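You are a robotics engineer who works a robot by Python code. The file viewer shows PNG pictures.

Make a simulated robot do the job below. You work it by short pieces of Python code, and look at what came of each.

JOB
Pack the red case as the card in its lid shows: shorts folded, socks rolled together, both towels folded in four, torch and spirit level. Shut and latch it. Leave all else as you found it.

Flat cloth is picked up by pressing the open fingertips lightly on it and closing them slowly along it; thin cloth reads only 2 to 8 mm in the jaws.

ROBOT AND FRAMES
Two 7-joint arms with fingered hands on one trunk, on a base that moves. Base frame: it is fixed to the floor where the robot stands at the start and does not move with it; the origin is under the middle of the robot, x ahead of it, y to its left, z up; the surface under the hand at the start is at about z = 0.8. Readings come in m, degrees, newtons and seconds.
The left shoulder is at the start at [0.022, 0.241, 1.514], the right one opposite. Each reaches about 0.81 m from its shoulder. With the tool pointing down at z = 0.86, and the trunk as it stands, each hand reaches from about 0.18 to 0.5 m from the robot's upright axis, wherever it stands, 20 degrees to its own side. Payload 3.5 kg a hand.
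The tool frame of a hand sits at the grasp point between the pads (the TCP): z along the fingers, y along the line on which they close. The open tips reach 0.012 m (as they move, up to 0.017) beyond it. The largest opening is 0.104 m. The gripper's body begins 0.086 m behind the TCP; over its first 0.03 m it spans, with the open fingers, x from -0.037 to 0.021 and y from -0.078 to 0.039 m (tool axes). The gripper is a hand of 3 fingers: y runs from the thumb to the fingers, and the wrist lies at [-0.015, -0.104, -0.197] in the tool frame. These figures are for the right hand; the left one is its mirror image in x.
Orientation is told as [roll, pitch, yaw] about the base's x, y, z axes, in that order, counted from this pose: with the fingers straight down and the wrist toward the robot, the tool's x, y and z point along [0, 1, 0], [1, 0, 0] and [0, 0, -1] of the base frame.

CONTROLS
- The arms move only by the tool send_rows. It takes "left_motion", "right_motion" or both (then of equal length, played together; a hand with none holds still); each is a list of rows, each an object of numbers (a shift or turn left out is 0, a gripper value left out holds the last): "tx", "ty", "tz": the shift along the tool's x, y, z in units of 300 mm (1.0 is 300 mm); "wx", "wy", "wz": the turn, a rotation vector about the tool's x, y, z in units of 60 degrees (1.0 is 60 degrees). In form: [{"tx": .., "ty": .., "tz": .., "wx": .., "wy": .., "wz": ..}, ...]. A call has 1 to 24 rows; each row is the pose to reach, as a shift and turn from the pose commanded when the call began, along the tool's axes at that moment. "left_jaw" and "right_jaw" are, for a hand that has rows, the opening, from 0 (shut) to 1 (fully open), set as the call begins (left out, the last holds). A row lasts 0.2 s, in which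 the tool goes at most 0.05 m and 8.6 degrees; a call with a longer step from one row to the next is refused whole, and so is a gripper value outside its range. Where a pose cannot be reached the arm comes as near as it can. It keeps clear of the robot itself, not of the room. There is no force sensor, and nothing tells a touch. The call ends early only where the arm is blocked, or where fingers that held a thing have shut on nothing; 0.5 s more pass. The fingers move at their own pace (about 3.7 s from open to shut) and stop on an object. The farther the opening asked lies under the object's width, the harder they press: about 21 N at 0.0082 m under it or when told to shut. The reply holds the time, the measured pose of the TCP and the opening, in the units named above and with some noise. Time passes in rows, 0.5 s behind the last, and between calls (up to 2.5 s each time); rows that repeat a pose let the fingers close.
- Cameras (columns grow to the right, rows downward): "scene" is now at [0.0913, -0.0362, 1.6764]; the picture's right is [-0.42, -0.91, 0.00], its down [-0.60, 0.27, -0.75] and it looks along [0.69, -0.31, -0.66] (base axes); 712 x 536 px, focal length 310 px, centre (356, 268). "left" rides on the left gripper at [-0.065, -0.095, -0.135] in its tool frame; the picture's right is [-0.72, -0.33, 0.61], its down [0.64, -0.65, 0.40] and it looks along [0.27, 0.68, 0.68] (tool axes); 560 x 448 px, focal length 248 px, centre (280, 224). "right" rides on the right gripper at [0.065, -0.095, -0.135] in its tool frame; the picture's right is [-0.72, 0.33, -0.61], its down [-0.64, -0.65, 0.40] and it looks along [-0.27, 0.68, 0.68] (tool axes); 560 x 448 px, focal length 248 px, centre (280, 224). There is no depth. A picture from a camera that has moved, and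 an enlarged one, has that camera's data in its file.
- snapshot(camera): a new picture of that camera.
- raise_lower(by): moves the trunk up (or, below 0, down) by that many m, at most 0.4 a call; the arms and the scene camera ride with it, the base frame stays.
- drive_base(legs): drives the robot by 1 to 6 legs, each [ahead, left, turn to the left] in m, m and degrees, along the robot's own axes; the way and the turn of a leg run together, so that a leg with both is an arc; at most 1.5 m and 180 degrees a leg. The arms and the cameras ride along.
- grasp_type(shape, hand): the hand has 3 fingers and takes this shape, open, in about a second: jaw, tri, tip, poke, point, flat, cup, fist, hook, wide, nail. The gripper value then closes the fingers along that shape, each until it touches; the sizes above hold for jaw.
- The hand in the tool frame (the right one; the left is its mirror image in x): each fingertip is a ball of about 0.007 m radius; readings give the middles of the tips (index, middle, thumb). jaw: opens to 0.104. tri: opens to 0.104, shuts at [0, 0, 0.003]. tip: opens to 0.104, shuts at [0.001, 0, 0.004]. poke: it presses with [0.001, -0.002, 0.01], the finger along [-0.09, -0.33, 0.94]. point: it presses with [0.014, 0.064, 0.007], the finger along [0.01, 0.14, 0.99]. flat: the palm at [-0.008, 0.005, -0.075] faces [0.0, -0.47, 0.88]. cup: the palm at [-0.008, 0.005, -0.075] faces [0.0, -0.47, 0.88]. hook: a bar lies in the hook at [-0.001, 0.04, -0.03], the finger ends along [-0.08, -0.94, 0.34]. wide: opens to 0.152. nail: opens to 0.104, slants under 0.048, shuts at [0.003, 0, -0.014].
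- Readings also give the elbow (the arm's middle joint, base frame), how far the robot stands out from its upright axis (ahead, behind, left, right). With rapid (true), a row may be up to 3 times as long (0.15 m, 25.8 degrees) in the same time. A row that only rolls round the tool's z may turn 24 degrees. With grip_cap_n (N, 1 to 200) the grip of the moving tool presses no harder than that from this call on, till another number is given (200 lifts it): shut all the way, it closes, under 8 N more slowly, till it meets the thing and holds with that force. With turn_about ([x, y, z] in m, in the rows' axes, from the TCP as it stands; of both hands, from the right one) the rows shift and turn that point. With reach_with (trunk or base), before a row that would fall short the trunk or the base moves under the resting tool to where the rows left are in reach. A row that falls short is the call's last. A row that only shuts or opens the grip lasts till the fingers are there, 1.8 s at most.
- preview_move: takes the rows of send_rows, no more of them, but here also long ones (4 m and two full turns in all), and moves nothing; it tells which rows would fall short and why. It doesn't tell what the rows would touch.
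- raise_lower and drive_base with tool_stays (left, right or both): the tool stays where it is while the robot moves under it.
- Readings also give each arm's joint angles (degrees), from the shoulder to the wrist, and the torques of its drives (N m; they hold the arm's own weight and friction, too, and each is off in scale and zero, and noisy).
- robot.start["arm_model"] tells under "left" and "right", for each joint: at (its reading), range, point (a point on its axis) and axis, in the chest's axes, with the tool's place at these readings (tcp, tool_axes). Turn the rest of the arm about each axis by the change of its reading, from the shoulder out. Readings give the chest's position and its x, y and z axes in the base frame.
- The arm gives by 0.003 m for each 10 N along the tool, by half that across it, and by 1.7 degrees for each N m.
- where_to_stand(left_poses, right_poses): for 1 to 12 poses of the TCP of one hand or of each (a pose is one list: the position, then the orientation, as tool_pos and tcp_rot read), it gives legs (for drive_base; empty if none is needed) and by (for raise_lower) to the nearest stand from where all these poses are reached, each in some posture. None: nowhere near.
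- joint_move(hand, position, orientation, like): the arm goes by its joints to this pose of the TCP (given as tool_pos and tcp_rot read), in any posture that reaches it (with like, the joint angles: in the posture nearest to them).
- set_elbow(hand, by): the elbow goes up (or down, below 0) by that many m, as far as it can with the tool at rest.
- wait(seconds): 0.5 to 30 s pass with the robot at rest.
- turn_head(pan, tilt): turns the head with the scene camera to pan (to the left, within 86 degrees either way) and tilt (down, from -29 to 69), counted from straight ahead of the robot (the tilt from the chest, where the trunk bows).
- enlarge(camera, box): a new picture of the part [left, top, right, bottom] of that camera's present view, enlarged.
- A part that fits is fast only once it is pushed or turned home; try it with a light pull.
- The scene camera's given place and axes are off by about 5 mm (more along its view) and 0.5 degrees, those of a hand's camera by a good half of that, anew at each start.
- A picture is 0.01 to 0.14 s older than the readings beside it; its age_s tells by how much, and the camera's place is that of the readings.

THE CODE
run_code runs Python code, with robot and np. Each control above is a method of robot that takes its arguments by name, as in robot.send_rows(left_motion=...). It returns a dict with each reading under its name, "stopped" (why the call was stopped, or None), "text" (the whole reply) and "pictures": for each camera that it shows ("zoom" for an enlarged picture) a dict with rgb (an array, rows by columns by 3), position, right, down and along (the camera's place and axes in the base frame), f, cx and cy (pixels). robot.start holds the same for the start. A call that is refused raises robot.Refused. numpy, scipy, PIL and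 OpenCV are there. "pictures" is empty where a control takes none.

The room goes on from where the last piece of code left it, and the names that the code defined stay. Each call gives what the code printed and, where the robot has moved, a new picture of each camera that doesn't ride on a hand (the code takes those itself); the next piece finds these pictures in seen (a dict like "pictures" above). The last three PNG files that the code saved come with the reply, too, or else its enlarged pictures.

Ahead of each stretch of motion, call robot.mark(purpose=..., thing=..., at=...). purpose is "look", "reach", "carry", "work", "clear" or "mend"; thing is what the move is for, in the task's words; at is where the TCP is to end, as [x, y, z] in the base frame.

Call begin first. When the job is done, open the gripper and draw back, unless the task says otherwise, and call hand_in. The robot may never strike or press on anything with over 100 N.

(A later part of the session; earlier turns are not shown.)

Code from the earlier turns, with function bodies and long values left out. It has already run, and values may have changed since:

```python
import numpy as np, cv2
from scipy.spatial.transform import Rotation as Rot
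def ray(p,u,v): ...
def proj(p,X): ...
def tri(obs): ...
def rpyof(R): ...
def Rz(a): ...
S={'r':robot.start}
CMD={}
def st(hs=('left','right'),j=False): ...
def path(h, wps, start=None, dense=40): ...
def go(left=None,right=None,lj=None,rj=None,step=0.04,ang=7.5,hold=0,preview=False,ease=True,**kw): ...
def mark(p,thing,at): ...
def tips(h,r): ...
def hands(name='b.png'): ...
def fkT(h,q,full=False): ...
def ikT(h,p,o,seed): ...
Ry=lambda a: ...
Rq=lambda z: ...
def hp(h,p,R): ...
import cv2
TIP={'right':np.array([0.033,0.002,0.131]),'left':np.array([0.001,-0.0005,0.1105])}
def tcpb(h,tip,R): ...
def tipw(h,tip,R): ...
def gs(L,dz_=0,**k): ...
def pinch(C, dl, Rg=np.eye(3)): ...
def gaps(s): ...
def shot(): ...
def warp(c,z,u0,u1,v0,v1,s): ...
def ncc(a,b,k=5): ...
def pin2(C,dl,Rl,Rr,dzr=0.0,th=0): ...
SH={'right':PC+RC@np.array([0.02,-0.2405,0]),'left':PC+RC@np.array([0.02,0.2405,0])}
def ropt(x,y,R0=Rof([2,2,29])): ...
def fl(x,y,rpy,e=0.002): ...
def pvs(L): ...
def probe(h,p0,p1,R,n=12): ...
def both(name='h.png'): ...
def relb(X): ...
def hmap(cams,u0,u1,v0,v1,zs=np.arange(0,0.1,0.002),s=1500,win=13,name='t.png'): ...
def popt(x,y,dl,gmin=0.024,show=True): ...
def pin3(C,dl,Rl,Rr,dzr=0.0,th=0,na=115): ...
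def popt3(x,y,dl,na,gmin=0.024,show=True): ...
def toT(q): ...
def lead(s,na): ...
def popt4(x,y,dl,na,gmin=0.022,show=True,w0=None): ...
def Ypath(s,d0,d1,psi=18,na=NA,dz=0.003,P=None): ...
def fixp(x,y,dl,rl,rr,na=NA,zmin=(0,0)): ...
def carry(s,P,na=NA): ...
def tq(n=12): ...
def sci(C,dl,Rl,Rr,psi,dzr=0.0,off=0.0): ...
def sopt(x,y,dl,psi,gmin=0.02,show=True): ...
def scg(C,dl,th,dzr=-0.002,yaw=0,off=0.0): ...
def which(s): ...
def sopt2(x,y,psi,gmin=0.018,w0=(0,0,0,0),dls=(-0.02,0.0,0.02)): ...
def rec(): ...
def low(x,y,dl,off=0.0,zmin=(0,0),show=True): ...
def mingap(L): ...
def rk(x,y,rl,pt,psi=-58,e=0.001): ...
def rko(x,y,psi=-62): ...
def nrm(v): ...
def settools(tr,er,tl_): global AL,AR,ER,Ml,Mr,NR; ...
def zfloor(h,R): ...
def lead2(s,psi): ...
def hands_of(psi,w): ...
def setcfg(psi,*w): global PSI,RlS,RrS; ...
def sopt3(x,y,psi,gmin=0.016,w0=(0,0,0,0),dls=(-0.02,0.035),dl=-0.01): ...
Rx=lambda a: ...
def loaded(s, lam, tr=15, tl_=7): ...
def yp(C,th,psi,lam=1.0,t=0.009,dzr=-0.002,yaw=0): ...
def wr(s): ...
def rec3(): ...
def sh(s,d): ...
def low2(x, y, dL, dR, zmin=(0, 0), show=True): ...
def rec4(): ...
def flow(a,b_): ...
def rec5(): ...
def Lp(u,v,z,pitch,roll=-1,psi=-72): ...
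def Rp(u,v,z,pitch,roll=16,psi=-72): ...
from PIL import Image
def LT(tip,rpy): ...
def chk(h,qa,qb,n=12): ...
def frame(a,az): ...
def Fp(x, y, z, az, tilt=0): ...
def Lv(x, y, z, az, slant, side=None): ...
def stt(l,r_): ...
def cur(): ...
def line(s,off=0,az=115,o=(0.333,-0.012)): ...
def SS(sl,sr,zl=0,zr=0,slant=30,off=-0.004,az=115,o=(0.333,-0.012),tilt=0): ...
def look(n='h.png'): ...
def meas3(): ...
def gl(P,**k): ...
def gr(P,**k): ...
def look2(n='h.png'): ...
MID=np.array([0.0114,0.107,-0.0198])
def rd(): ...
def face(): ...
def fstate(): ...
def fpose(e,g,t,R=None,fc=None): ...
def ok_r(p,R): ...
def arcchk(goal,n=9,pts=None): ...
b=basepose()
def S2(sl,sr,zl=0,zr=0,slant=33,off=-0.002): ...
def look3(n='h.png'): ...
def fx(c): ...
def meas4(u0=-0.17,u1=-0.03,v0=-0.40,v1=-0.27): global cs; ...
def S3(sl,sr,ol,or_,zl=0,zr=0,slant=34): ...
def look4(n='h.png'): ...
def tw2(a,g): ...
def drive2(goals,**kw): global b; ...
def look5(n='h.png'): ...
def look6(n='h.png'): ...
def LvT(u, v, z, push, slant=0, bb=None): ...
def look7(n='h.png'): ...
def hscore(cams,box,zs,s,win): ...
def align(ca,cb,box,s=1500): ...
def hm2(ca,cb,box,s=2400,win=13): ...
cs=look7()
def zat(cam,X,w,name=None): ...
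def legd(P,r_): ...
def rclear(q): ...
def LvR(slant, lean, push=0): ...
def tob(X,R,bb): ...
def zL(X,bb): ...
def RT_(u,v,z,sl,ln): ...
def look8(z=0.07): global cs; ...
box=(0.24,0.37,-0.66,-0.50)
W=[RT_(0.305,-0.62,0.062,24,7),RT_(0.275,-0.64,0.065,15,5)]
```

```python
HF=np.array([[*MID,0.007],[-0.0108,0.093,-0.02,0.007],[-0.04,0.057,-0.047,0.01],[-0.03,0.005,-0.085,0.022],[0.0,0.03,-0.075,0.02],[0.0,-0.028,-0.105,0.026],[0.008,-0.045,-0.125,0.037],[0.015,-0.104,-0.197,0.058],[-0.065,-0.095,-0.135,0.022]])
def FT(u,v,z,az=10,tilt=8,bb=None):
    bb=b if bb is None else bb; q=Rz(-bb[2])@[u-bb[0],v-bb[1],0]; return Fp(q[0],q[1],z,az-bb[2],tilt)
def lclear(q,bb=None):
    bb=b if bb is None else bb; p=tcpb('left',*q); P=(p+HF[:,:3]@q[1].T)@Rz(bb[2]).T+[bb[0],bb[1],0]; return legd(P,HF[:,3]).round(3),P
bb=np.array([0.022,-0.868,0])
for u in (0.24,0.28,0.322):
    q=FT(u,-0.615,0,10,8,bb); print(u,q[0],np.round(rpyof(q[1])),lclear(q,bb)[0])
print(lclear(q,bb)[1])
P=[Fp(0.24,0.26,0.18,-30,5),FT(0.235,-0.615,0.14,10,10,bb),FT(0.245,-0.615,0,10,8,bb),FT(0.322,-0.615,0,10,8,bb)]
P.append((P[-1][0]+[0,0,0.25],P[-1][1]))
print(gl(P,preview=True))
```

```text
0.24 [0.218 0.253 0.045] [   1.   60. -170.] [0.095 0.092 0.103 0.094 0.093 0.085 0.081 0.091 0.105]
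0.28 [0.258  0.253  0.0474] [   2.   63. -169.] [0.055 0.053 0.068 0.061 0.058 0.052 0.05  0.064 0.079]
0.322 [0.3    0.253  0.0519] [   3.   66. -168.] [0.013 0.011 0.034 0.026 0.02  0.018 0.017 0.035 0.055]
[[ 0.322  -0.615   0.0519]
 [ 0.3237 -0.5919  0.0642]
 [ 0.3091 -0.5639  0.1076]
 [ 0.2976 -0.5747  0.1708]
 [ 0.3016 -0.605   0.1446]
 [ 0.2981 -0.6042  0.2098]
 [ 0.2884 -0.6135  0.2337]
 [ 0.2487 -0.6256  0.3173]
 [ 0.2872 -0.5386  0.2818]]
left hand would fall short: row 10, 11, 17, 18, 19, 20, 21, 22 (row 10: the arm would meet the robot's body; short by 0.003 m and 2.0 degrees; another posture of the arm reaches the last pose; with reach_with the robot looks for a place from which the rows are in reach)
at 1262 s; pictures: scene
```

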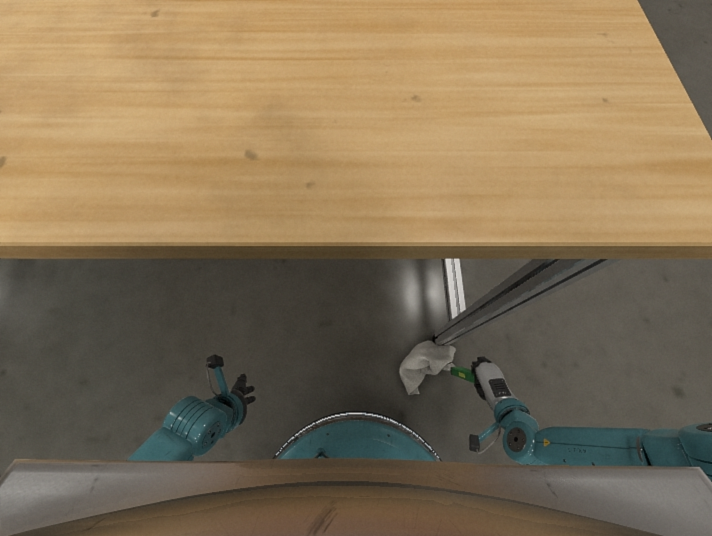

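```python
print(S['r']['left_joint angles'])
for az in (10,0,-10):
  for nm,q in (('low',FT(0.322,-0.615,0,az,6,bb)),('start',FT(0.25,-0.615,0,az,6,bb)),('up',(FT(0.322,-0.615,0,az,6,bb)[0]+[0,0,0.2],FT(0.322,-0.615,0,az,6,bb)[1]))):
    p,R=tipw('left',*q)
    for seed in ([20,10,-25,40,60,-10,150],[20,10,-25,40,-60,10,-100]):
        qq,e=ikT('left',p,R,np.array(seed,float)); print(az,nm,np.round(qq),round(e,4),relb(fkT('left',qq,True)[2][3]))
for az in (10,0,-10):
    P=[Fp(0.26,0.28,0.18,-30,3),FT(0.255,-0.60,0.14,az,4,bb),FT(0.255,-0.615,0,az,4,bb),FT(0.322,-0.615,0,az,6,bb)]
    P.append((P[-1][0]+[0,0,0.2],P[-1][1])); print(az,gl(P,preview=True))
```

```text
[-8.2, 22.1, -21.0, 97.6, 13.5, -41.8, 133.6]
10 low [ 22.   3. -17.  23.  50.  12. 156.] 0.0003 [0.1852 0.2524 0.5939]
10 low [  25.   -8.   46.   23.  -68.   14. -147.] 0.0003 [0.193  0.2212 0.5945]
10 start [ 17.   3. -17.  23.  49.  12. 157.] 0.0003 [0.1601 0.2518 0.5954]
10 start [  20.   -8.   47.   23.  -69.   15. -147.] 0.0003 [0.1686 0.2213 0.5953]
10 up [-16. -14.  11. 110.   5. -38. 169.] 0.0 [0.0074 0.1749 0.6647]
10 up [  7.  46. -54. 110. -24. -55. -91.] 0.0002 [0.1246 0.4439 0.6799]
0 low [ 23.   6. -27.  23.  50.  12. 156.] 0.0003 [0.1867 0.2599 0.5943]
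0 low [  23.   -6.   35.   23.  -66.   14. -148.] 0.0003 [0.1888 0.2282 0.5941]
0 start [ 18.   6. -27.  23.  49.  12. 156.] 0.0003 [0.1617 0.2594 0.5955]
0 start [  19.   -6.   36.   23.  -68.   15. -148.] 0.0003 [0.1645 0.2281 0.5952]
0 up [-17.  -6.   6. 110.   6. -39. 167.] 0.0002 [-0.0013  0.2131  0.6637]
0 up [ 12.  49. -60. 110. -23. -53. -96.] 0.0002 [0.1426 0.4541 0.685 ]
-10 low [ 24.   8. -37.  23.  51.  12. 155.] 0.0003 [0.1898 0.2671 0.5947]
-10 low [  22.   -3.   24.   23.  -65.   14. -148.] 0.0003 [0.1861 0.2359 0.5938]
-10 start [ 19.   8. -37.  23.  51.  12. 156.] 0.0003 [0.1648 0.2667 0.5958]
-10 start [  18.   -4.   25.   23.  -66.   14. -148.] 0.0003 [0.1616 0.2356 0.5952]
-10 up [-17.   1.   2. 110.   8. -39. 164.] 0.0001 [-0.0035  0.2467  0.6637]
-10 up [  17.   51.  -67.  110.  -23.  -50. -101.] 0.0002 [0.1593 0.4619 0.69  ]
10 left hand would fall short: row 11, 12, 17, 18, 19, 20, 21 (row 11: the arm would meet the robot's body; short by 0.004 m and 3.0 degrees; another posture of the arm reaches the last pose; with reach_with the robot looks for a place from which the rows are in reach)
0 every row is in reach
-10 every row is in reach
at 1262 s; pictures: scene
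```

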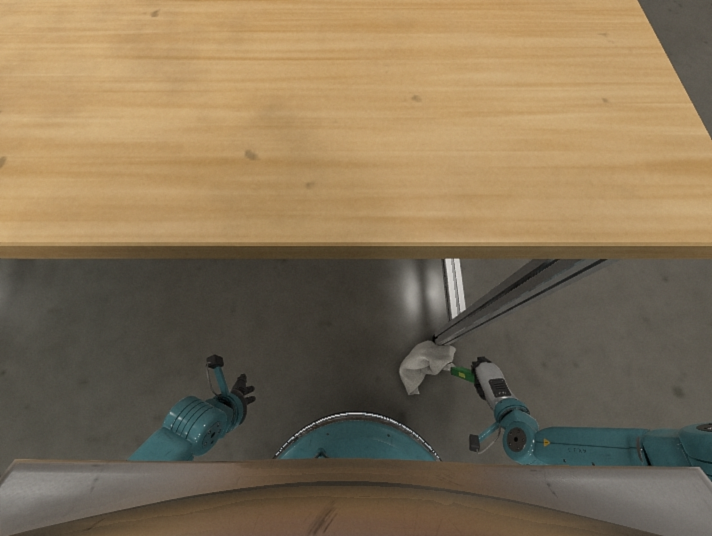

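```python
bb=np.array([0.03,-0.875,2])
mark('mend','white towel',[0.25,-0.6,0.13])
s=cur()
L=[stt(Fp(0.25,0.27,0.18,-35,0),(s[2]+[-0.01,-0.01,0.05],s[3])),stt(Fp(0.215,0.275,0.135,0,0),Lv(0.28,-0.24,0.14,142,0,side=0))]
t=gs(L,preview=True); print(t); print(lclear(L[-1][:2],bb)[0])
if 'every' in t:
    r=gs(L); st(j=True)
    drive2([(-0.085,-0.78,0),(-0.02,-0.875,2)])
    hands('h.png')
```

```text
every row is in reach
[0.1   0.095 0.101 0.082 0.083 0.065 0.059 0.058 0.081]
left T [ 0.2203 -0.0709  0.2077] rpy [ -2.6  51.9 177.6] err mm [-0.8 -0.3  0.2] w 0.0
   q [-7.2, -1.4, 5.7, 78.2, 4.6, -27.9, 170.5] tq [-3.27, 0.06, 0.48, 3.35, 0.01, 0.24, -0.05] elbow [-0.0373 -0.1158  0.635 ]
right T [ 0.2056 -0.5907  0.27  ] rpy [ -7.7  10.2 -32.4] err mm [0.3 0.8 0.7] w 0.0139
   q [31.5, 40.8, -86.9, 99.6, -15.1, -78.6, 121.6] tq [1.57, 3.93, 0.83, 4.65, -0.17, -0.23, 0.02] elbow [ 0.1301 -0.7673  0.65  ]
t 1264.7 base [-0.077 -0.353 -0.3  ] chest z 0.9064
left T [ 0.2697 -0.583   0.2074] rpy [ -2.6  51.9 179.6] err mm [0. 0. 0.] w 0.0
right T [ 0.2739 -1.1033  0.2699] rpy [ -7.6  10.2 -30.3] err mm [0. 0. 0.] w 0.0137
t 1268.2 base [-0.016  -0.8758  2.3   ] chest z 0.9064
at 1268 s; pictures: scene, h.png
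```

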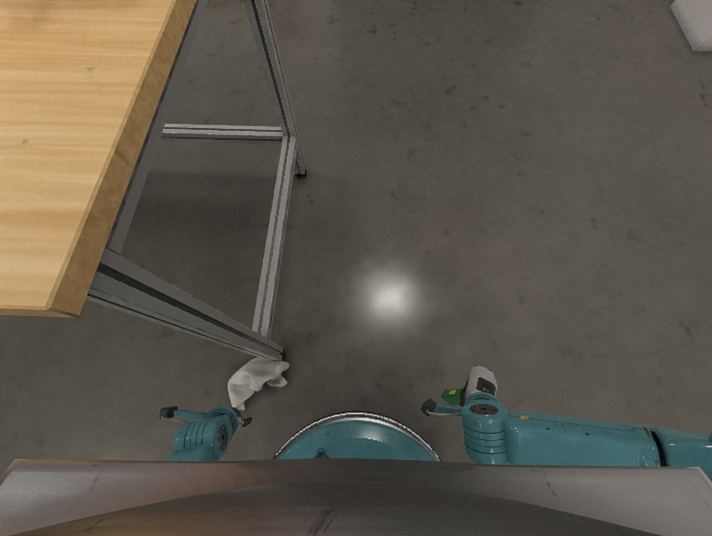

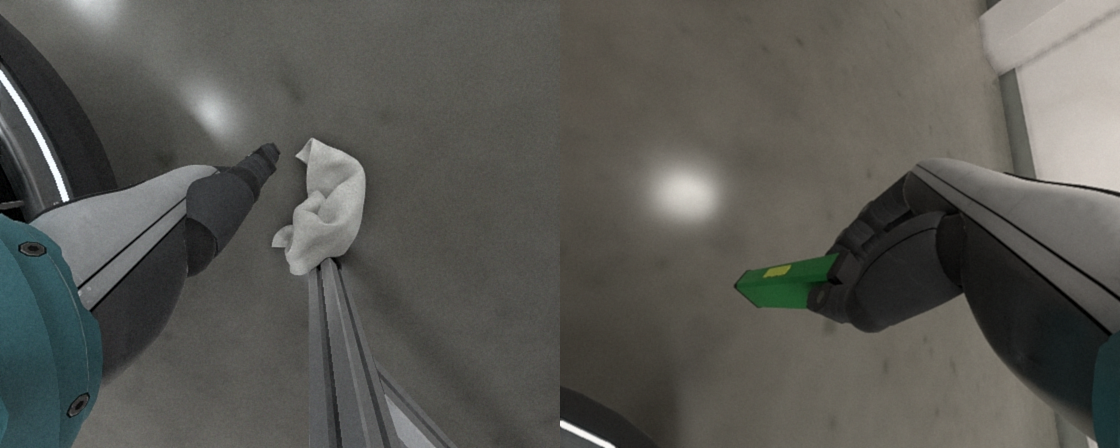

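```python
X=np.array([0.30,-0.59,0.04]); c1=zat('scene',X,42,'a.png'); c3=zat('left',X,75,'b.png')
box=(0.22,0.37,-0.66,-0.50)
H,Q=hmap([align(c1,c3,box),c3],*box,s=2800,win=15,zs=np.arange(0.0,0.12,0.002))
for v in (-0.593,-0.633): print(proj(c1,np.array([0.342,v,0.03])),proj(c1,np.array([0.342,v,0.1])),proj(c3,np.array([0.342,v,0.03])),proj(c3,np.array([0.342,v,0.1])))
```

```text
offset mm 4.0 [1870, 1750, 1246, 1135]
[394.8958 150.9632] [339.1513 132.6875] [345.3741 303.5073] [361.6268 388.1152]
[504.8409 156.3406] [457.2457 138.4474] [265.9376 362.7122] [263.8518 457.8645]
at 1268 s; pictures: a.png, b.png, t.png
```

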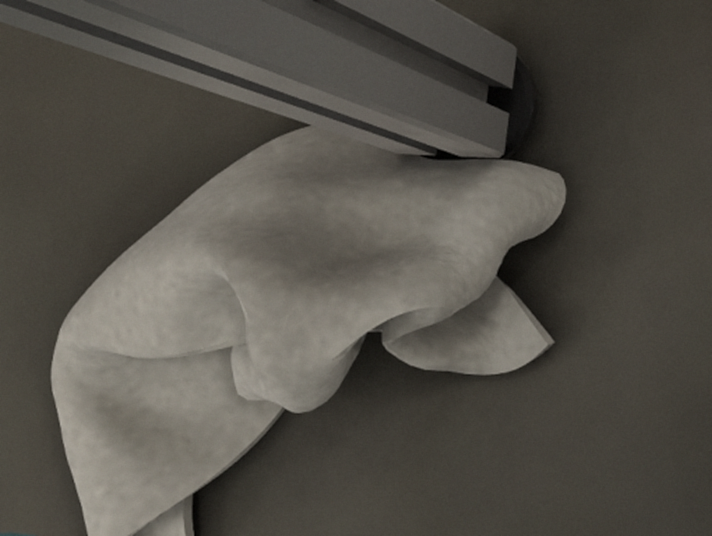

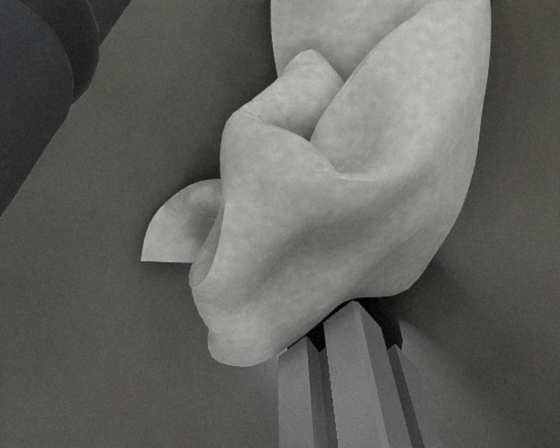

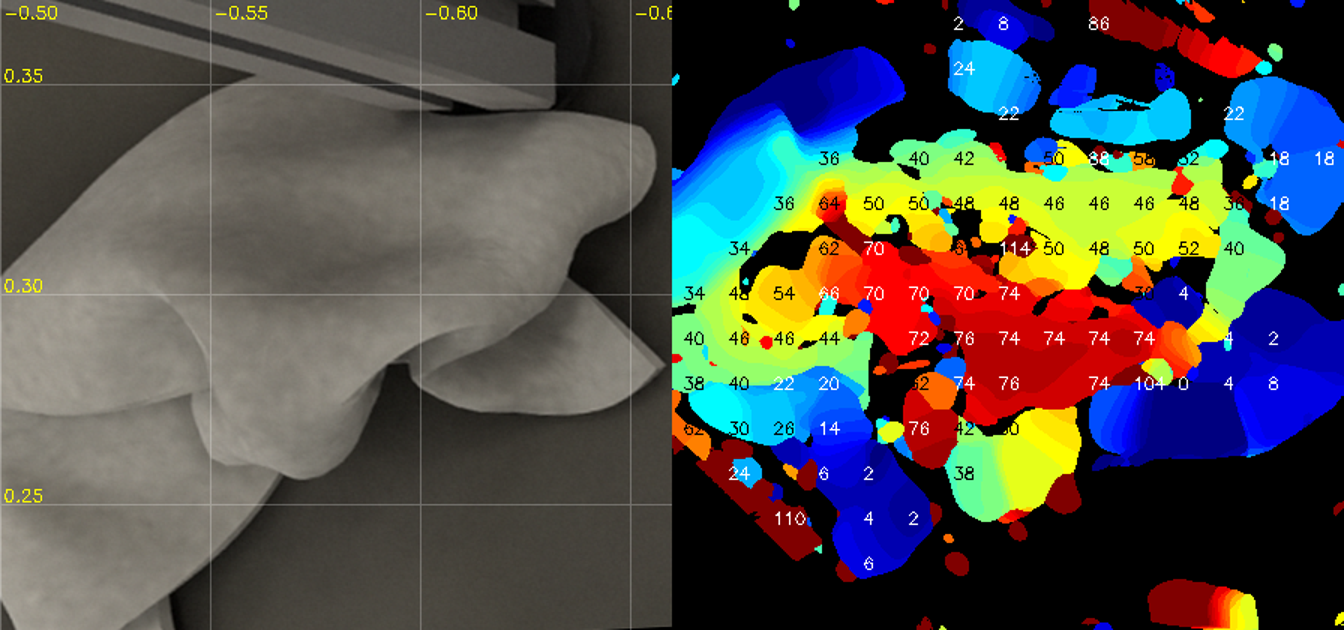

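```python
def camR(p,R):
    return dict(position=p+R@[0.065,-0.095,-0.135],right=R@[-0.72,0.33,-0.61],down=R@[-0.64,-0.65,0.40],along=R@[-0.27,0.68,0.68],f=248,cx=280,cy=224)
Xb=tob([0.32,-0.61,0.08],np.eye(3),bb)[0]
for push in (20,40,60):
    q=Lv(0.33,-0.02,0.07,push+180,0,side=0); print(push,proj(camR(tcpb('right',*q),q[1]),Xb))
drive2([tuple(bb)]); print('shoulder',toT(SH['left']))
```

```text
20 [56.7371 20.547 ]
40 [164.6888  43.7457]
60 [237.8823  80.4149]
left T [ 0.3171 -0.5835  0.2074] rpy [ -2.6  51.9 179.3] err mm [0. 0. 0.] w 0.0
right T [ 0.3186 -1.1039  0.2699] rpy [ -7.6  10.2 -30.6] err mm [0. 0. 0.] w 0.0137
t 1269.4 base [ 0.0316 -0.8752  2.    ] chest z 0.9064
shoulder [ 0.2111 -0.6283  0.8952]
at 1269 s; pictures: scene
```

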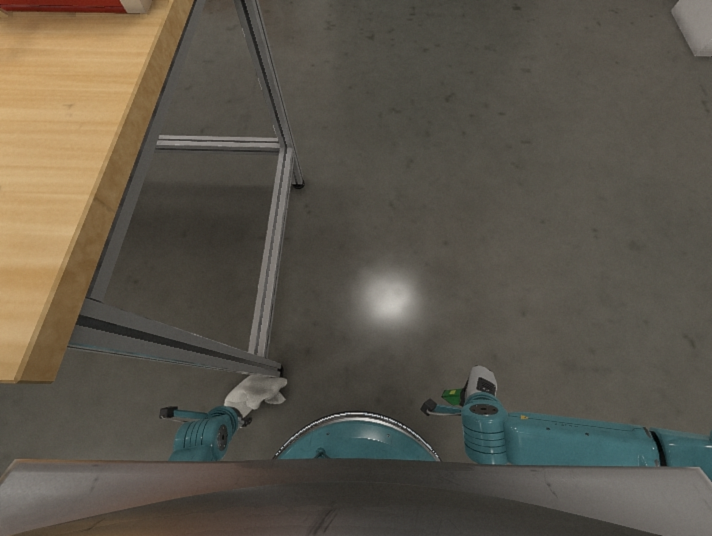

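```python
AZL=2
L=[stt(FT(0.24,-0.60,0.09,AZL,2),Lv(0.31,-0.13,0.1,185,0,side=0)),stt(FT(0.24,-0.602,0,AZL,3),Lv(0.33,-0.02,0.07,225,0,side=0))]
P=[FT(0.27,-0.604,0,AZL,4),FT(0.295,-0.607,0,AZL,5)]
t=gs(L+[stt(p,L[-1][2:]) for p in P],preview=True); print(t,[p[0] for p in P])
if 'every' in t:
    r=gs(L); r=gl(P,step=0.012); st(j=True); rd()
def look9(z=0.06,n='h.png'):
    global cs
    X=np.array([0.315,-0.605,z]); a=zat('right',X,48); c1=zat('scene',X,36); Image.fromarray(np.hstack([np.array(Image.fromarray(c1['rgb']).resize((595,448))),a['rgb']])).save(n); cs=[c1,a]; print(tips('left',S['r'])[:2])
look9()
```

```text
every row is in reach [array([0.2477, 0.2627, 0.0438]), array([0.2726, 0.2588, 0.0464])]
left T [ 0.3642 -0.5941  0.1299] rpy [  -1.4   60.7 -179.1] err mm [-0.3  0.1 -0.2] w 0.0
   q [21.0, 2.7, -9.0, 22.0, 19.3, 9.3, 170.1] tq [0.78, 0.39, -0.12, 0.6, 0.02, 0.42, -0.03] elbow [ 0.2019 -0.6178  0.594 ]
right T [ 0.3591 -0.8803  0.1991] rpy [-7.5 10.3 53.2] err mm [-0.2 -0.4 -0.2] w 0.0137
   q [50.3, 8.3, -112.3, 63.5, -14.3, -41.1, 70.1] tq [5.65, -4.28, 2.2, 4.44, -0.16, 0.05, 0.01] elbow [ 0.3313 -1.1225  0.613 ]
t 1273.9 base [ 0.0318 -0.8752  2.    ] chest z 0.9062
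1273.9 L [0.6, 0.02, 0.42, -0.03] R [4.44, -0.16, 0.05, 0.01] mid [0.0115, 0.1067, -0.0202] w 0.0137
[[ 0.3015 -0.5851  0.0587]
 [ 0.2948 -0.6072  0.0466]]
at 1274 s; pictures: scene, h.png
```

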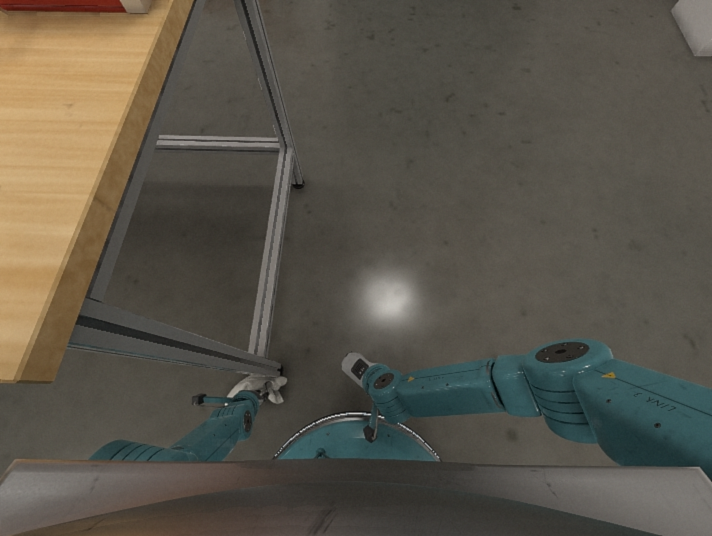

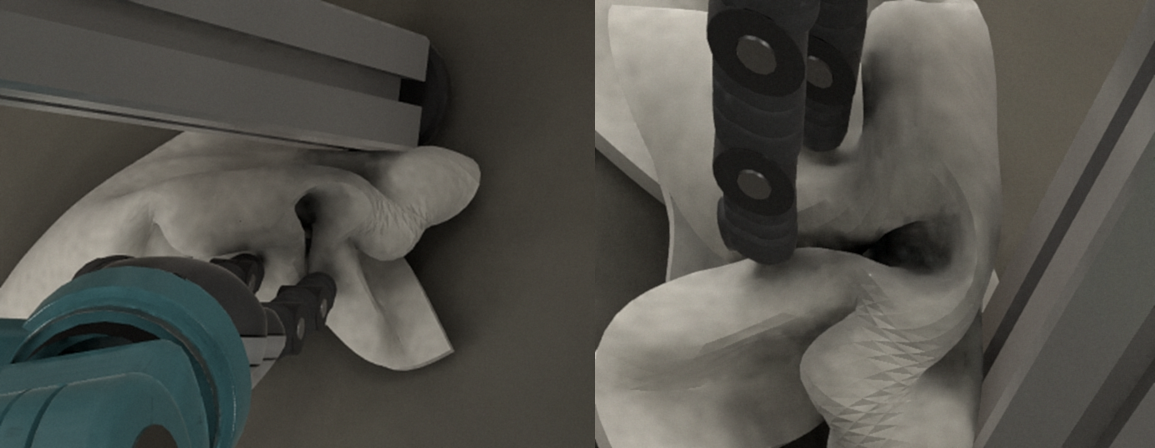

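```python
box=(0.27,0.36,-0.66,-0.55)
H,Q=hmap([align(cs[0],cs[1],box,s=2500),cs[1]],*box,s=4200,win=21,zs=np.arange(0.0,0.12,0.002))
c3=zat('left',np.array([0.32,-0.6,0.06]),70,'b.png')
```

```text
offset mm -2.0 [902, 744, 714, 596]
at 1274 s; pictures: t.png, b.png
```

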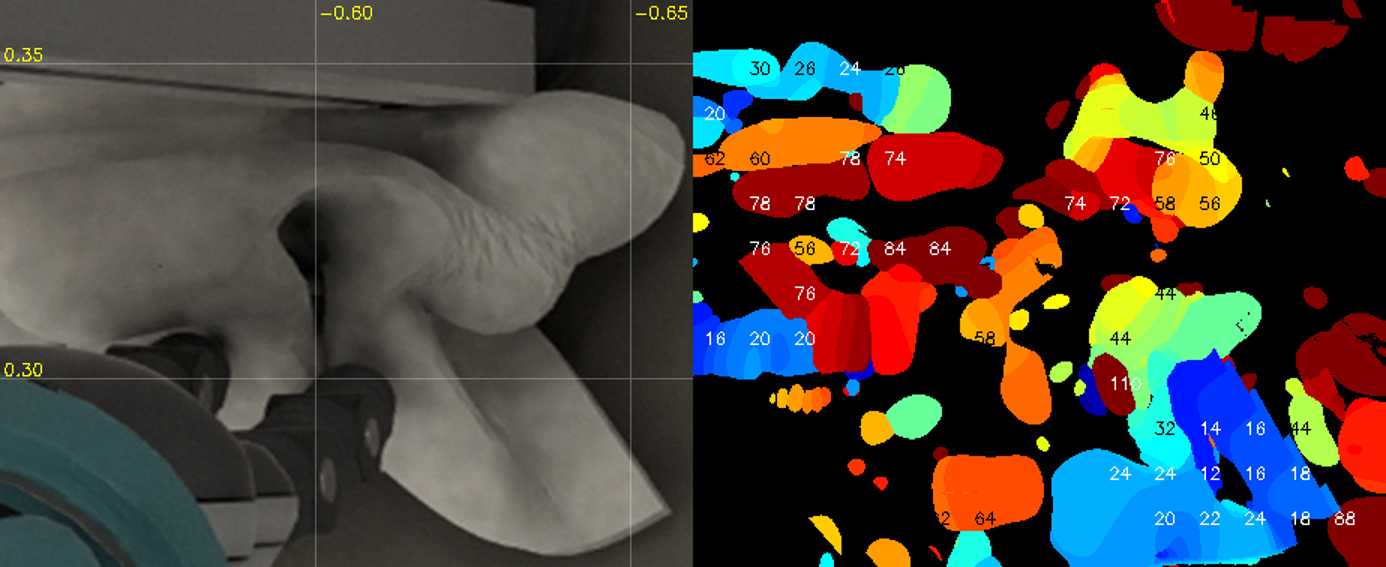

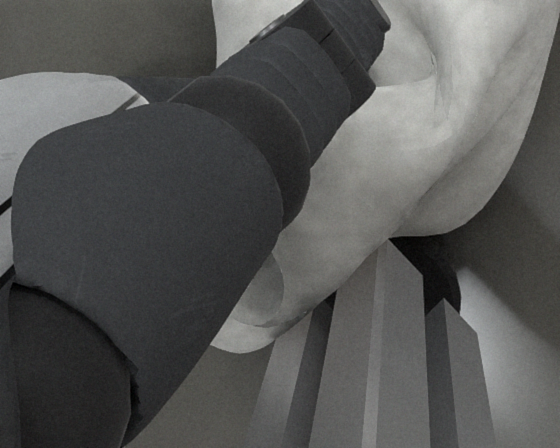

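```python
P=[FT(0.305,-0.613,0,AZL,5),FT(0.317,-0.619,0,AZL,5)]
print(lclear(P[-1])[0],P[-1][0])
r=gl(P,step=0.006); st(['left'],j=True); rd(); look9()
```

```text
[0.018 0.012 0.028 0.018 0.018 0.012 0.01  0.025 0.04 ] [0.2942 0.2461 0.0486]
left T [ 0.3843 -0.6046  0.1337] rpy [   0.5   62.  -177.5] err mm [-0.   0.4 -0.2] w 0.0
   q [22.4, 2.0, -9.6, 22.3, 19.8, 9.0, 170.0] tq [1.43, 0.04, -0.19, 1.13, 0.03, 0.51, -0.02] elbow [ 0.2093 -0.6214  0.594 ]
t 1275.4 base [ 0.0318 -0.8752  2.    ] chest z 0.9062
1275.4 L [1.13, 0.03, 0.51, -0.02] R [4.36, -0.16, 0.04, 0.01] mid [0.0115, 0.1067, -0.0202] w 0.0137
[[ 0.3191 -0.595   0.0611]
 [ 0.3168 -0.6189  0.049 ]]
at 1275 s; pictures: scene, h.png
```

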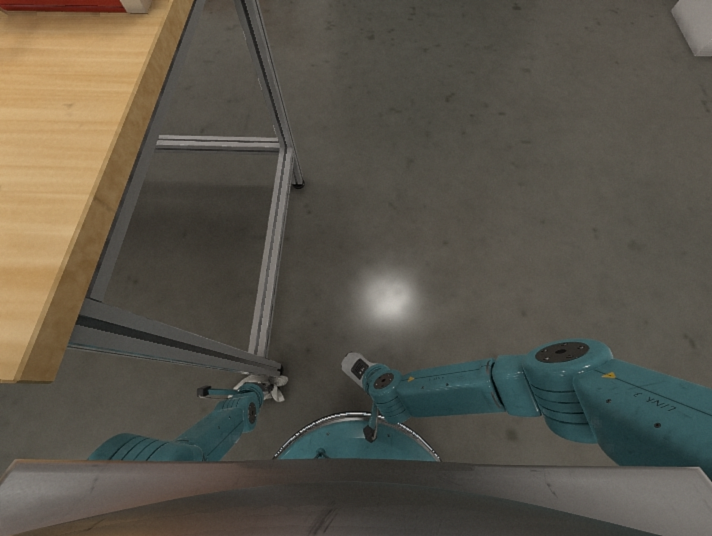

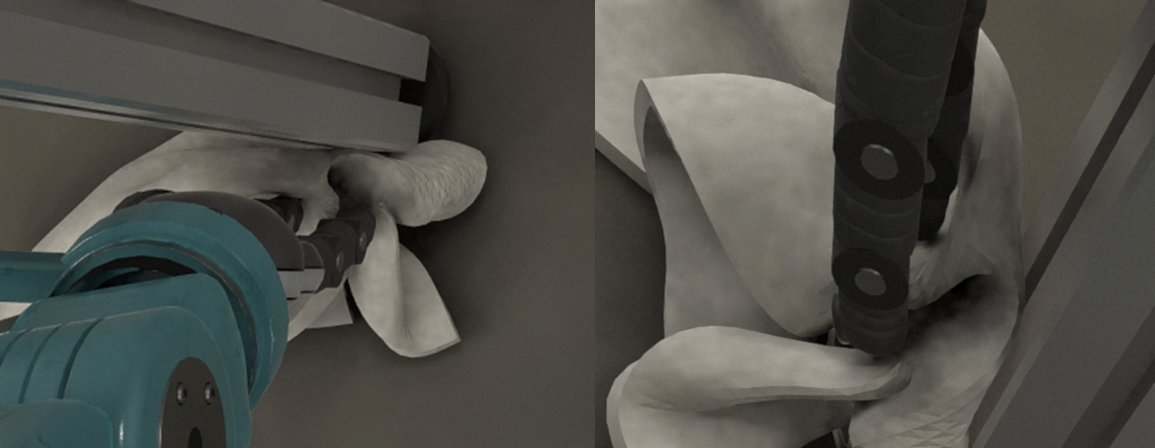

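```python
P=[FT(0.328,-0.619,0,AZL,9)]
print(lclear(P[-1])[0],P[-1][0])
r=gl(P,step=0.004,ang=1.5); st(['left'],j=True); rd(); print(S['r']['left_fingertips']); look9()
```

```text
[0.007 0.002 0.023 0.016 0.015 0.014 0.014 0.036 0.045] [0.3052 0.2457 0.0535]
left T [ 0.3868 -0.6052  0.1425] rpy [   0.7   66.3 -177.5] err mm [-1.2  0.  -1.6] w 0.0
   q [21.6, 2.4, -12.0, 21.8, 19.7, 14.8, 172.3] tq [3.09, 0.68, 0.29, 2.47, -0.06, 0.92, -0.12] elbow [ 0.2054 -0.6206  0.594 ]
t 1277.0 base [ 0.0317 -0.8752  2.    ] chest z 0.9062
1277.0 L [2.47, -0.06, 0.92, -0.12] R [4.32, -0.17, 0.06, 0.03] mid [0.011, 0.1073, -0.0209] w 0.0128
[[-0.0119, 0.0962, -0.0253], [0.011, 0.1073, -0.0209], [-0.04, 0.0571, -0.0471]]
[[ 0.3246 -0.5957  0.0645]
 [ 0.3249 -0.6187  0.0527]]
at 1277 s; pictures: scene, h.png
```

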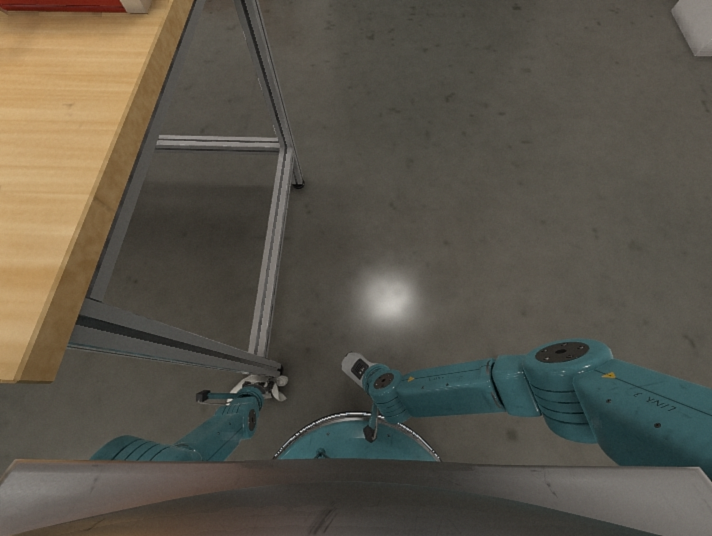

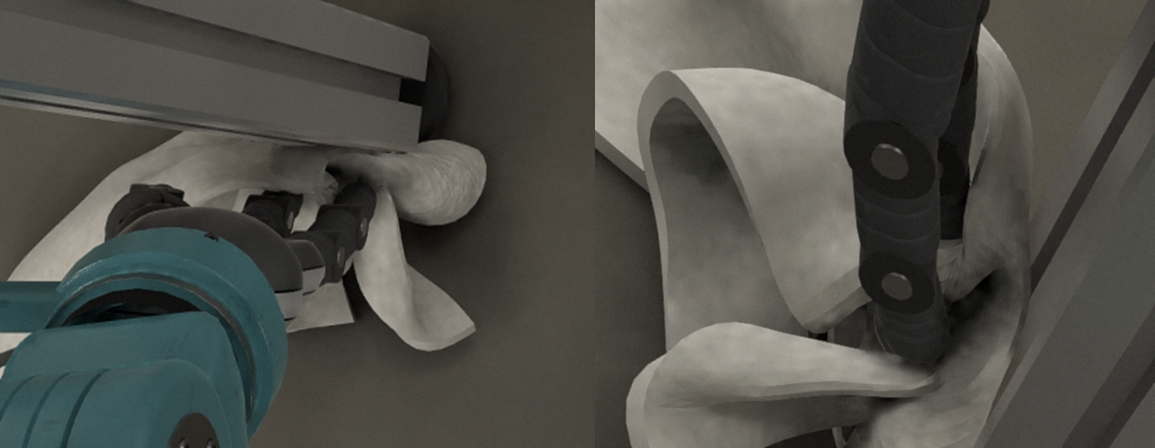

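```python
p,R=CMD['left']
W=[(p+[0.004,-0.001,0.001],R),(p+[0.004,-0.001,0.03],R)]
print(go(left=W+[(p+[0.004,-0.001,0.25],R)],preview=True))
r=go(left=W,step=0.006); st(['left'],j=True); rd(); print(S['r']['left_fingertips']); look9(0.08)
```

```text
every row is in reach
left T [ 0.3893 -0.6055  0.1728] rpy [   0.6   66.  -177.6] err mm [-2.7  0.7 -1.3] w 0.096
   q [8.3, 0.0, 0.3, 50.2, 18.3, -1.4, 161.8] tq [2.23, 0.15, -0.15, 4.63, -0.02, 1.53, -0.09] elbow [ 0.1364 -0.6287  0.603 ]
t 1279.0 base [ 0.0318 -0.8752  2.    ] chest z 0.9062
1279.0 L [4.63, -0.02, 1.53, -0.09] R [4.36, -0.18, 0.06, 0.01] mid [0.0102, 0.1061, -0.0194] w 0.0128
[[-0.0119, 0.0962, -0.0253], [0.0102, 0.1061, -0.0194], [-0.04, 0.0571, -0.0471]]
[[ 0.3267 -0.596   0.0952]
 [ 0.3288 -0.6181  0.0838]]
at 1279 s; pictures: scene, h.png
```

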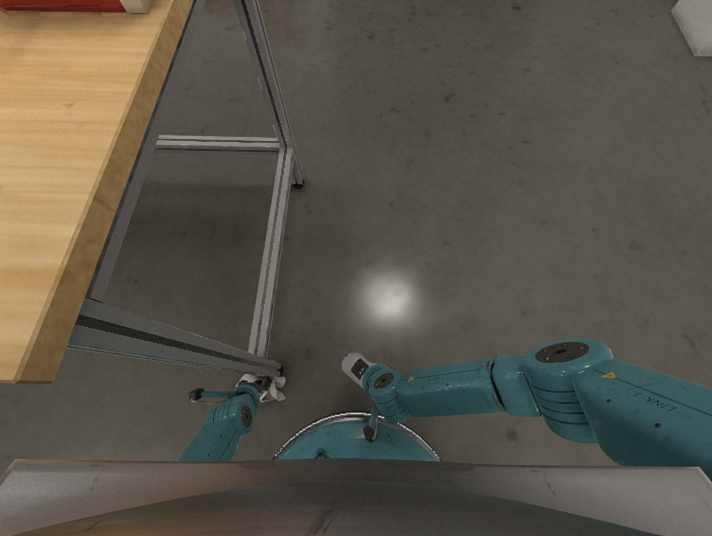

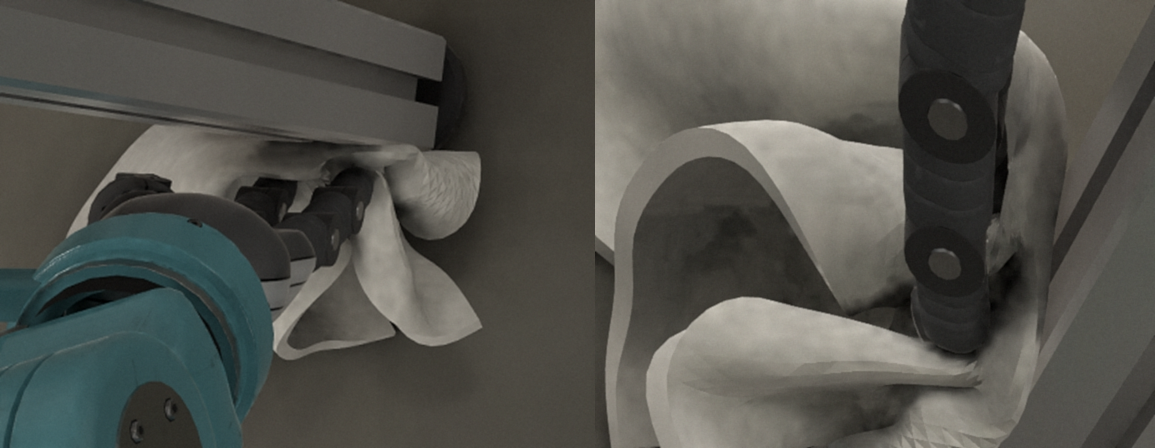

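```python
c0=zat('left',tips('left',S['r'])[0]+[0.012,0.015,0.01],45)
p,R=CMD['left']
r=go(left=[(p+[0,0,0.04],R)],step=0.008); st(['left'],j=True); rd(); print(S['r']['left_fingertips']); look9(0.115)
c3=zat('left',tips('left',S['r'])[0]+[0.012,0.015,0.01],45); Image.fromarray(np.hstack([c0['rgb'],c3['rgb']])).save('b.png')
```

```text
left T [ 0.3898 -0.6062  0.213 ] rpy [   0.6   66.  -177.6] err mm [-2.3 -0.  -1.1] w 0.096
   q [-0.3, -2.2, 3.6, 69.3, 9.6, -11.9, 167.0] tq [1.35, -0.16, 0.04, 5.27, 0.07, 1.5, -0.15] elbow [ 0.0939 -0.6414  0.618 ]
t 1280.9 base [ 0.0317 -0.8752  2.    ] chest z 0.9063
1280.9 L [5.27, 0.07, 1.5, -0.15] R [4.4, -0.16, 0.05, 0.02] mid [0.0107, 0.1062, -0.0198] w 0.0124
[[-0.0104, 0.0956, -0.0248], [0.0107, 0.1062, -0.0198], [-0.04, 0.0571, -0.0471]]
[[ 0.3279 -0.5982  0.1357]
 [ 0.3289 -0.6193  0.1241]]
at 1281 s; pictures: scene, h.png, b.png
```

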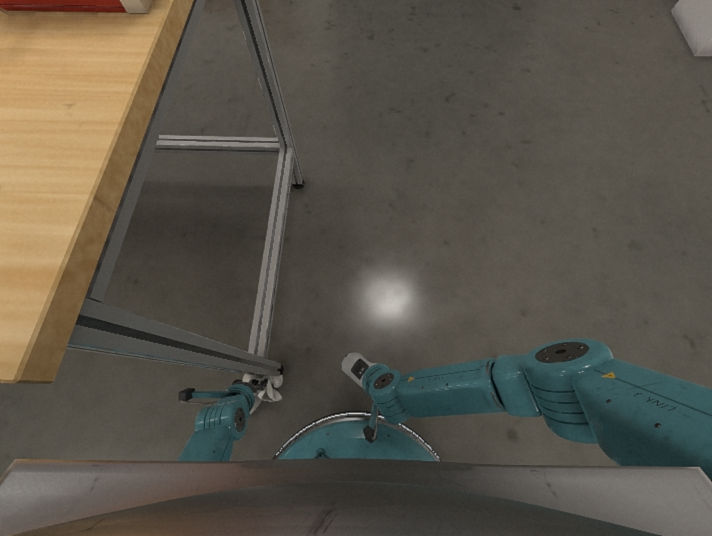

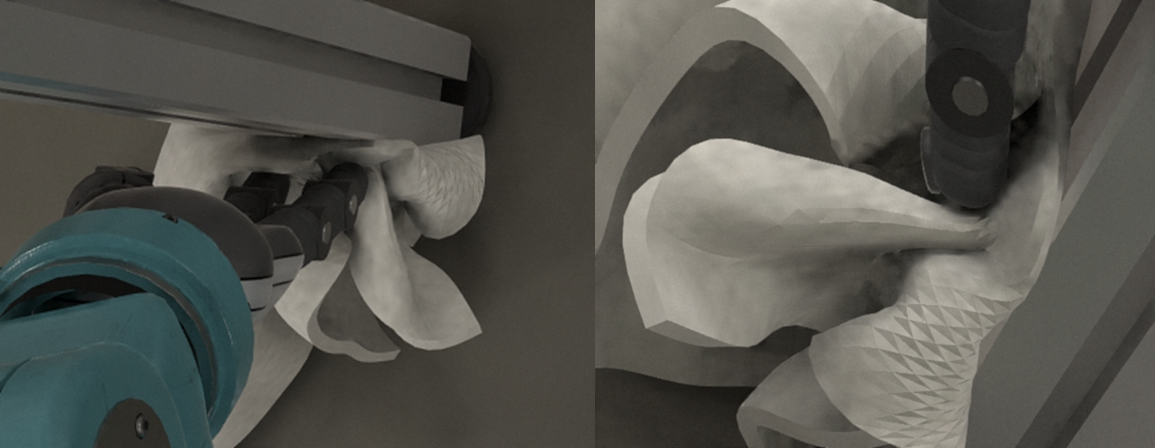

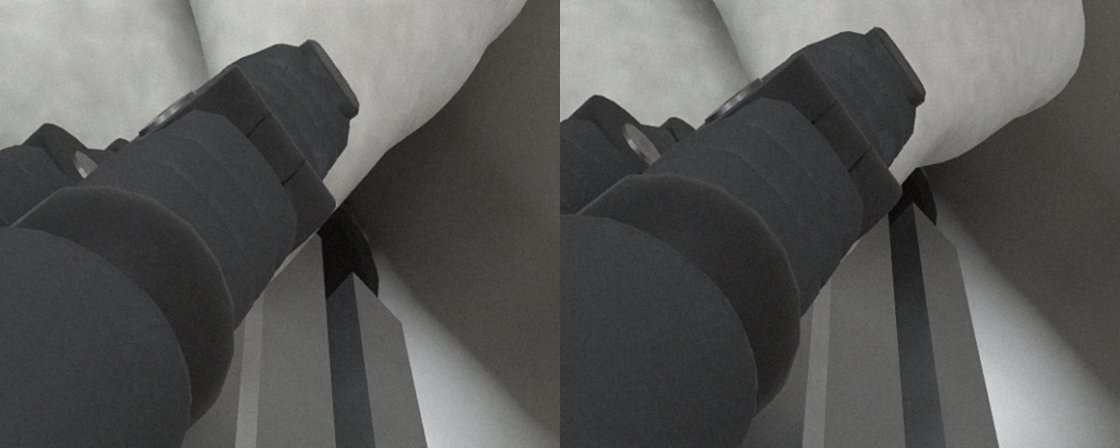

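```python
def align(ca,cb,box,s=1500,z0=0.04,zs=np.arange(0.01,0.1,0.003)):
    X=np.array([(box[0]+box[1])/2,(box[2]+box[3])/2,z0]); d=nrm(X-cb['position']); e=proj(ca,X+d*0.01)-proj(ca,X); e/=np.linalg.norm(e); n=np.array([-e[1],e[0]]); pxm=ca['f']/np.linalg.norm(X-ca['position'])
    best=[]
    for o in np.arange(-0.006,0.0061,0.001):
        q=dict(ca); q['cx']+=n[0]*o*pxm; q['cy']+=n[1]*o*pxm; best.append((hscore([q,cb],box,zs,s,9),o,q))
    best.sort(key=lambda t:-t[0]); return best[0][2]
print('fold tip',tri([(cs[0],372,170),(cs[1],990-595,232)]))
print('crest end',tri([(cs[0],415,147),(cs[1],1040-595,280)]))
print('crest mid',tri([(cs[0],380,143),(cs[1],1057-595,195)]))
print('flap corner',tri([(cs[0],482,332),(cs[1],647-595,328)]))
a=zat('right',np.array([0.31,-0.6,0.1]),110,'b.png')
```

```text
fold tip (array([ 0.3426, -0.6002,  0.0977]), [array([ 2.5, -4.9]), array([-5.8, -6.1])])
crest end (array([ 0.3496, -0.6141,  0.106 ]), [array([ 4.3, -7.6]), array([-8.9, -9.8])])
crest mid (array([ 0.3484, -0.6072,  0.1184]), [array([ 1.2, -2.3]), array([-2.7, -3. ])])
flap corner (array([ 0.2956, -0.6244,  0.0542]), [array([-5.2, 15.6]), array([22.1, 15.9])])
at 1283 s; pictures: b.png
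```

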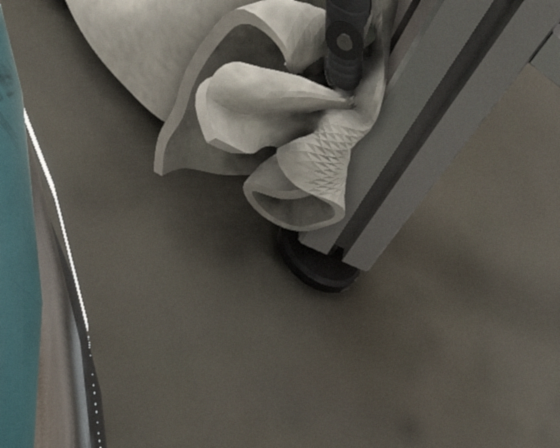

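```python
def HS(az,down):
    z=np.array([np.cos(np.radians(az))*np.cos(np.radians(down)),np.sin(np.radians(az))*np.cos(np.radians(down)),-np.sin(np.radians(down))]); y=nrm(np.cross(z,[0,0,1])); return np.c_[np.cross(y,z),y,z]
Rpl=HS(100,18); print((Rpl@Mr).T, Rpl@TIP['right'])
p,R=CMD['right']
W=[(p+[0.03,0.0,0.13],Ry(0)@R)]
mark('mend','spirit level',[0.48,-0.54,0.84])
r=go(right=W); a=zat('right',np.array([0.325,-0.605,0.11]),55,'b.png')
R1=Rot.from_matrix(np.stack([R,HS(50,15)])).mean([1,1]).as_matrix()
W=[(np.array([0.52,-0.92,0.56]),R1),(np.array([0.62,-0.84,0.88]),HS(55,12)),(np.array([0.49,-0.6,0.9]),HS(97,16)),(np.array([0.48,-0.54,0.85]),Rpl)]
print(go(right=W,preview=True,step=0.05,ang=8.5))
```

```text
[[ 0.0745  0.1768  0.9814]
 [ 0.9972 -0.0177 -0.0725]
 [ 0.0046  0.9841 -0.1776]] [-0.0006  0.1265 -0.0274]
right hand would fall short: row 11, 12, 13, 14, 15 (row 11: joint 4 at its end (1 is at the shoulder); short by 0.012 m and 2.0 degrees; another posture of the arm reaches the last pose; with reach_with the robot looks for a place from which the rows are in reach)
at 1285 s; pictures: scene, b.png
```

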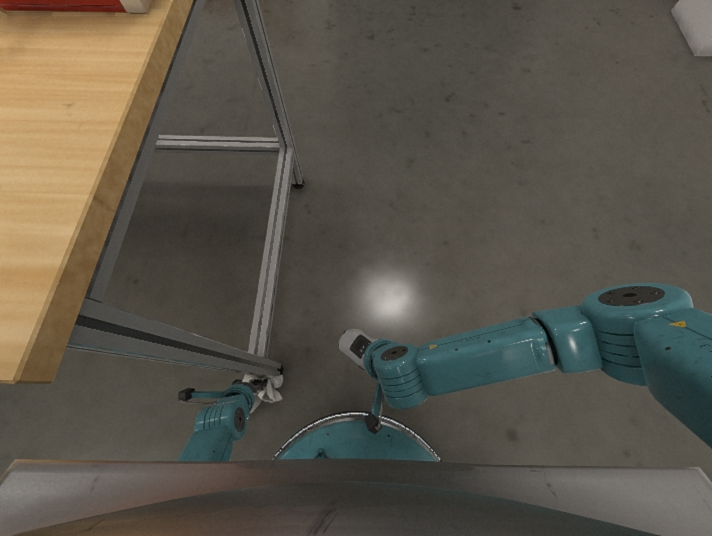

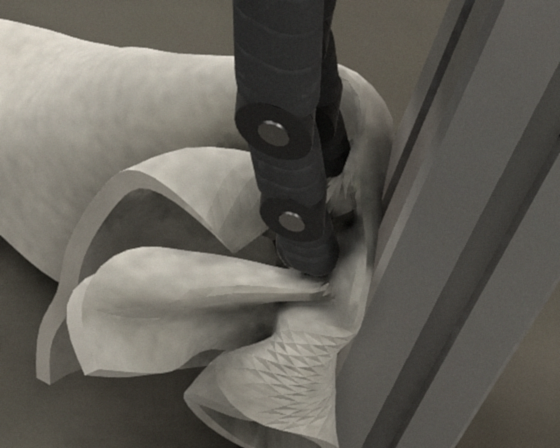

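```python
def onU(c,x,y,u):
    o,d=ray(c,x,y); return o+d*(u-o[0])/d[0]
tp=tips('left',S['r']); print(tp[:2],proj(a,tp[0]),proj(a,tp[1]))
for x,y in ((392,150),(385,210),(375,270),(358,332)): print((x,y),onU(a,x,y,0.340),onU(a,x,y,0.338))
print(a['position'])
im=a['rgb'].copy()
for v in (-0.593,-0.613,-0.633):
    for z in np.arange(0.1,0.19,0.01):
        x,y=proj(a,np.array([0.342,v,z])); cv2.circle(im,(int(x),int(y)),2,(255,0,0),-1); 
        if v==-0.613: cv2.putText(im,'%d'%round(z*100),(int(x)+3,int(y)),0,0.4,(255,255,0),1)
Image.fromarray(im).resize((1120,896)).save('b.png')
```

```text
[[ 0.3271 -0.5956  0.1362]
 [ 0.329  -0.6193  0.1243]] [317.8711 138.8533] [306.188  243.8787]
(392, 150) [ 0.34   -0.6138  0.1643] [ 0.338  -0.6243  0.1758]
(385, 210) [ 0.34   -0.6319  0.1642] [ 0.338  -0.6417  0.1757]
(375, 270) [ 0.34   -0.6469  0.1603] [ 0.338  -0.6561  0.1719]
(358, 332) [ 0.34   -0.6566  0.1474] [ 0.338  -0.6654  0.1595]
[ 0.2882 -0.8864  0.4618]
at 1285 s; pictures: b.png
```

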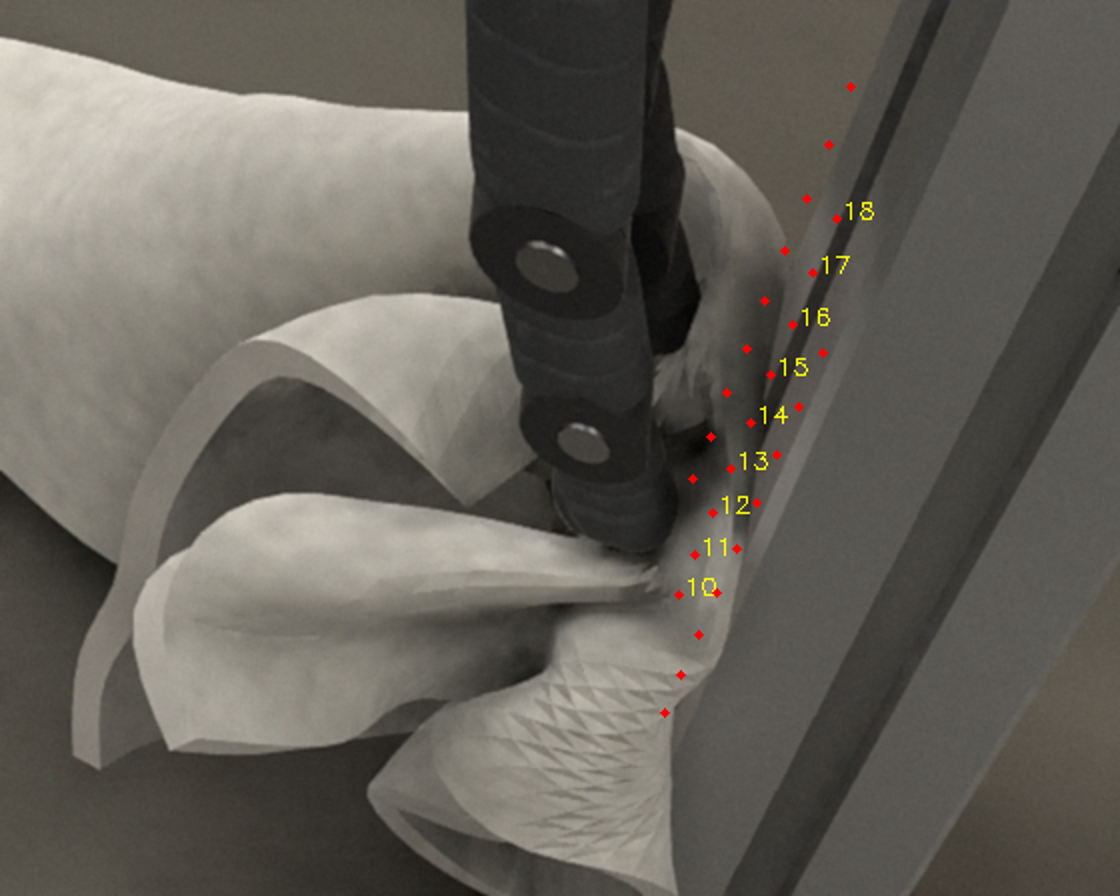

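```python
W=[(np.array([0.58,-0.88,0.52]),R1),(np.array([0.74,-0.83,0.87]),HS(50,12)),(np.array([0.62,-0.68,0.92]),HS(80,12)),(np.array([0.49,-0.58,0.89]),HS(98,16))]
Pth=path('right',W,dense=10); mn=9
for p,R in Pth:
    P,r_=hp('right',p,R); P=np.vstack([P,p+R@TIP['right']]); r_=np.r_[r_,0.02]
    d=np.linalg.norm(np.maximum(np.maximum([0.31,-0.652,0.72]-P,P-[1.085,0.94,0.802]),0),axis=1)-r_
    d2=np.linalg.norm(np.maximum(np.maximum([0.635,-0.63,0.8]-P,P-[1.085,0,0.9]),0),axis=1)-r_
    mn=min(mn,d.min(),d2.min())
print('clear',mn)
t=go(right=W,preview=True,step=0.05,ang=8.5); print(t)
```

```text
clear -0.02
every row is in reach
at 1285 s; pictures: scene
```

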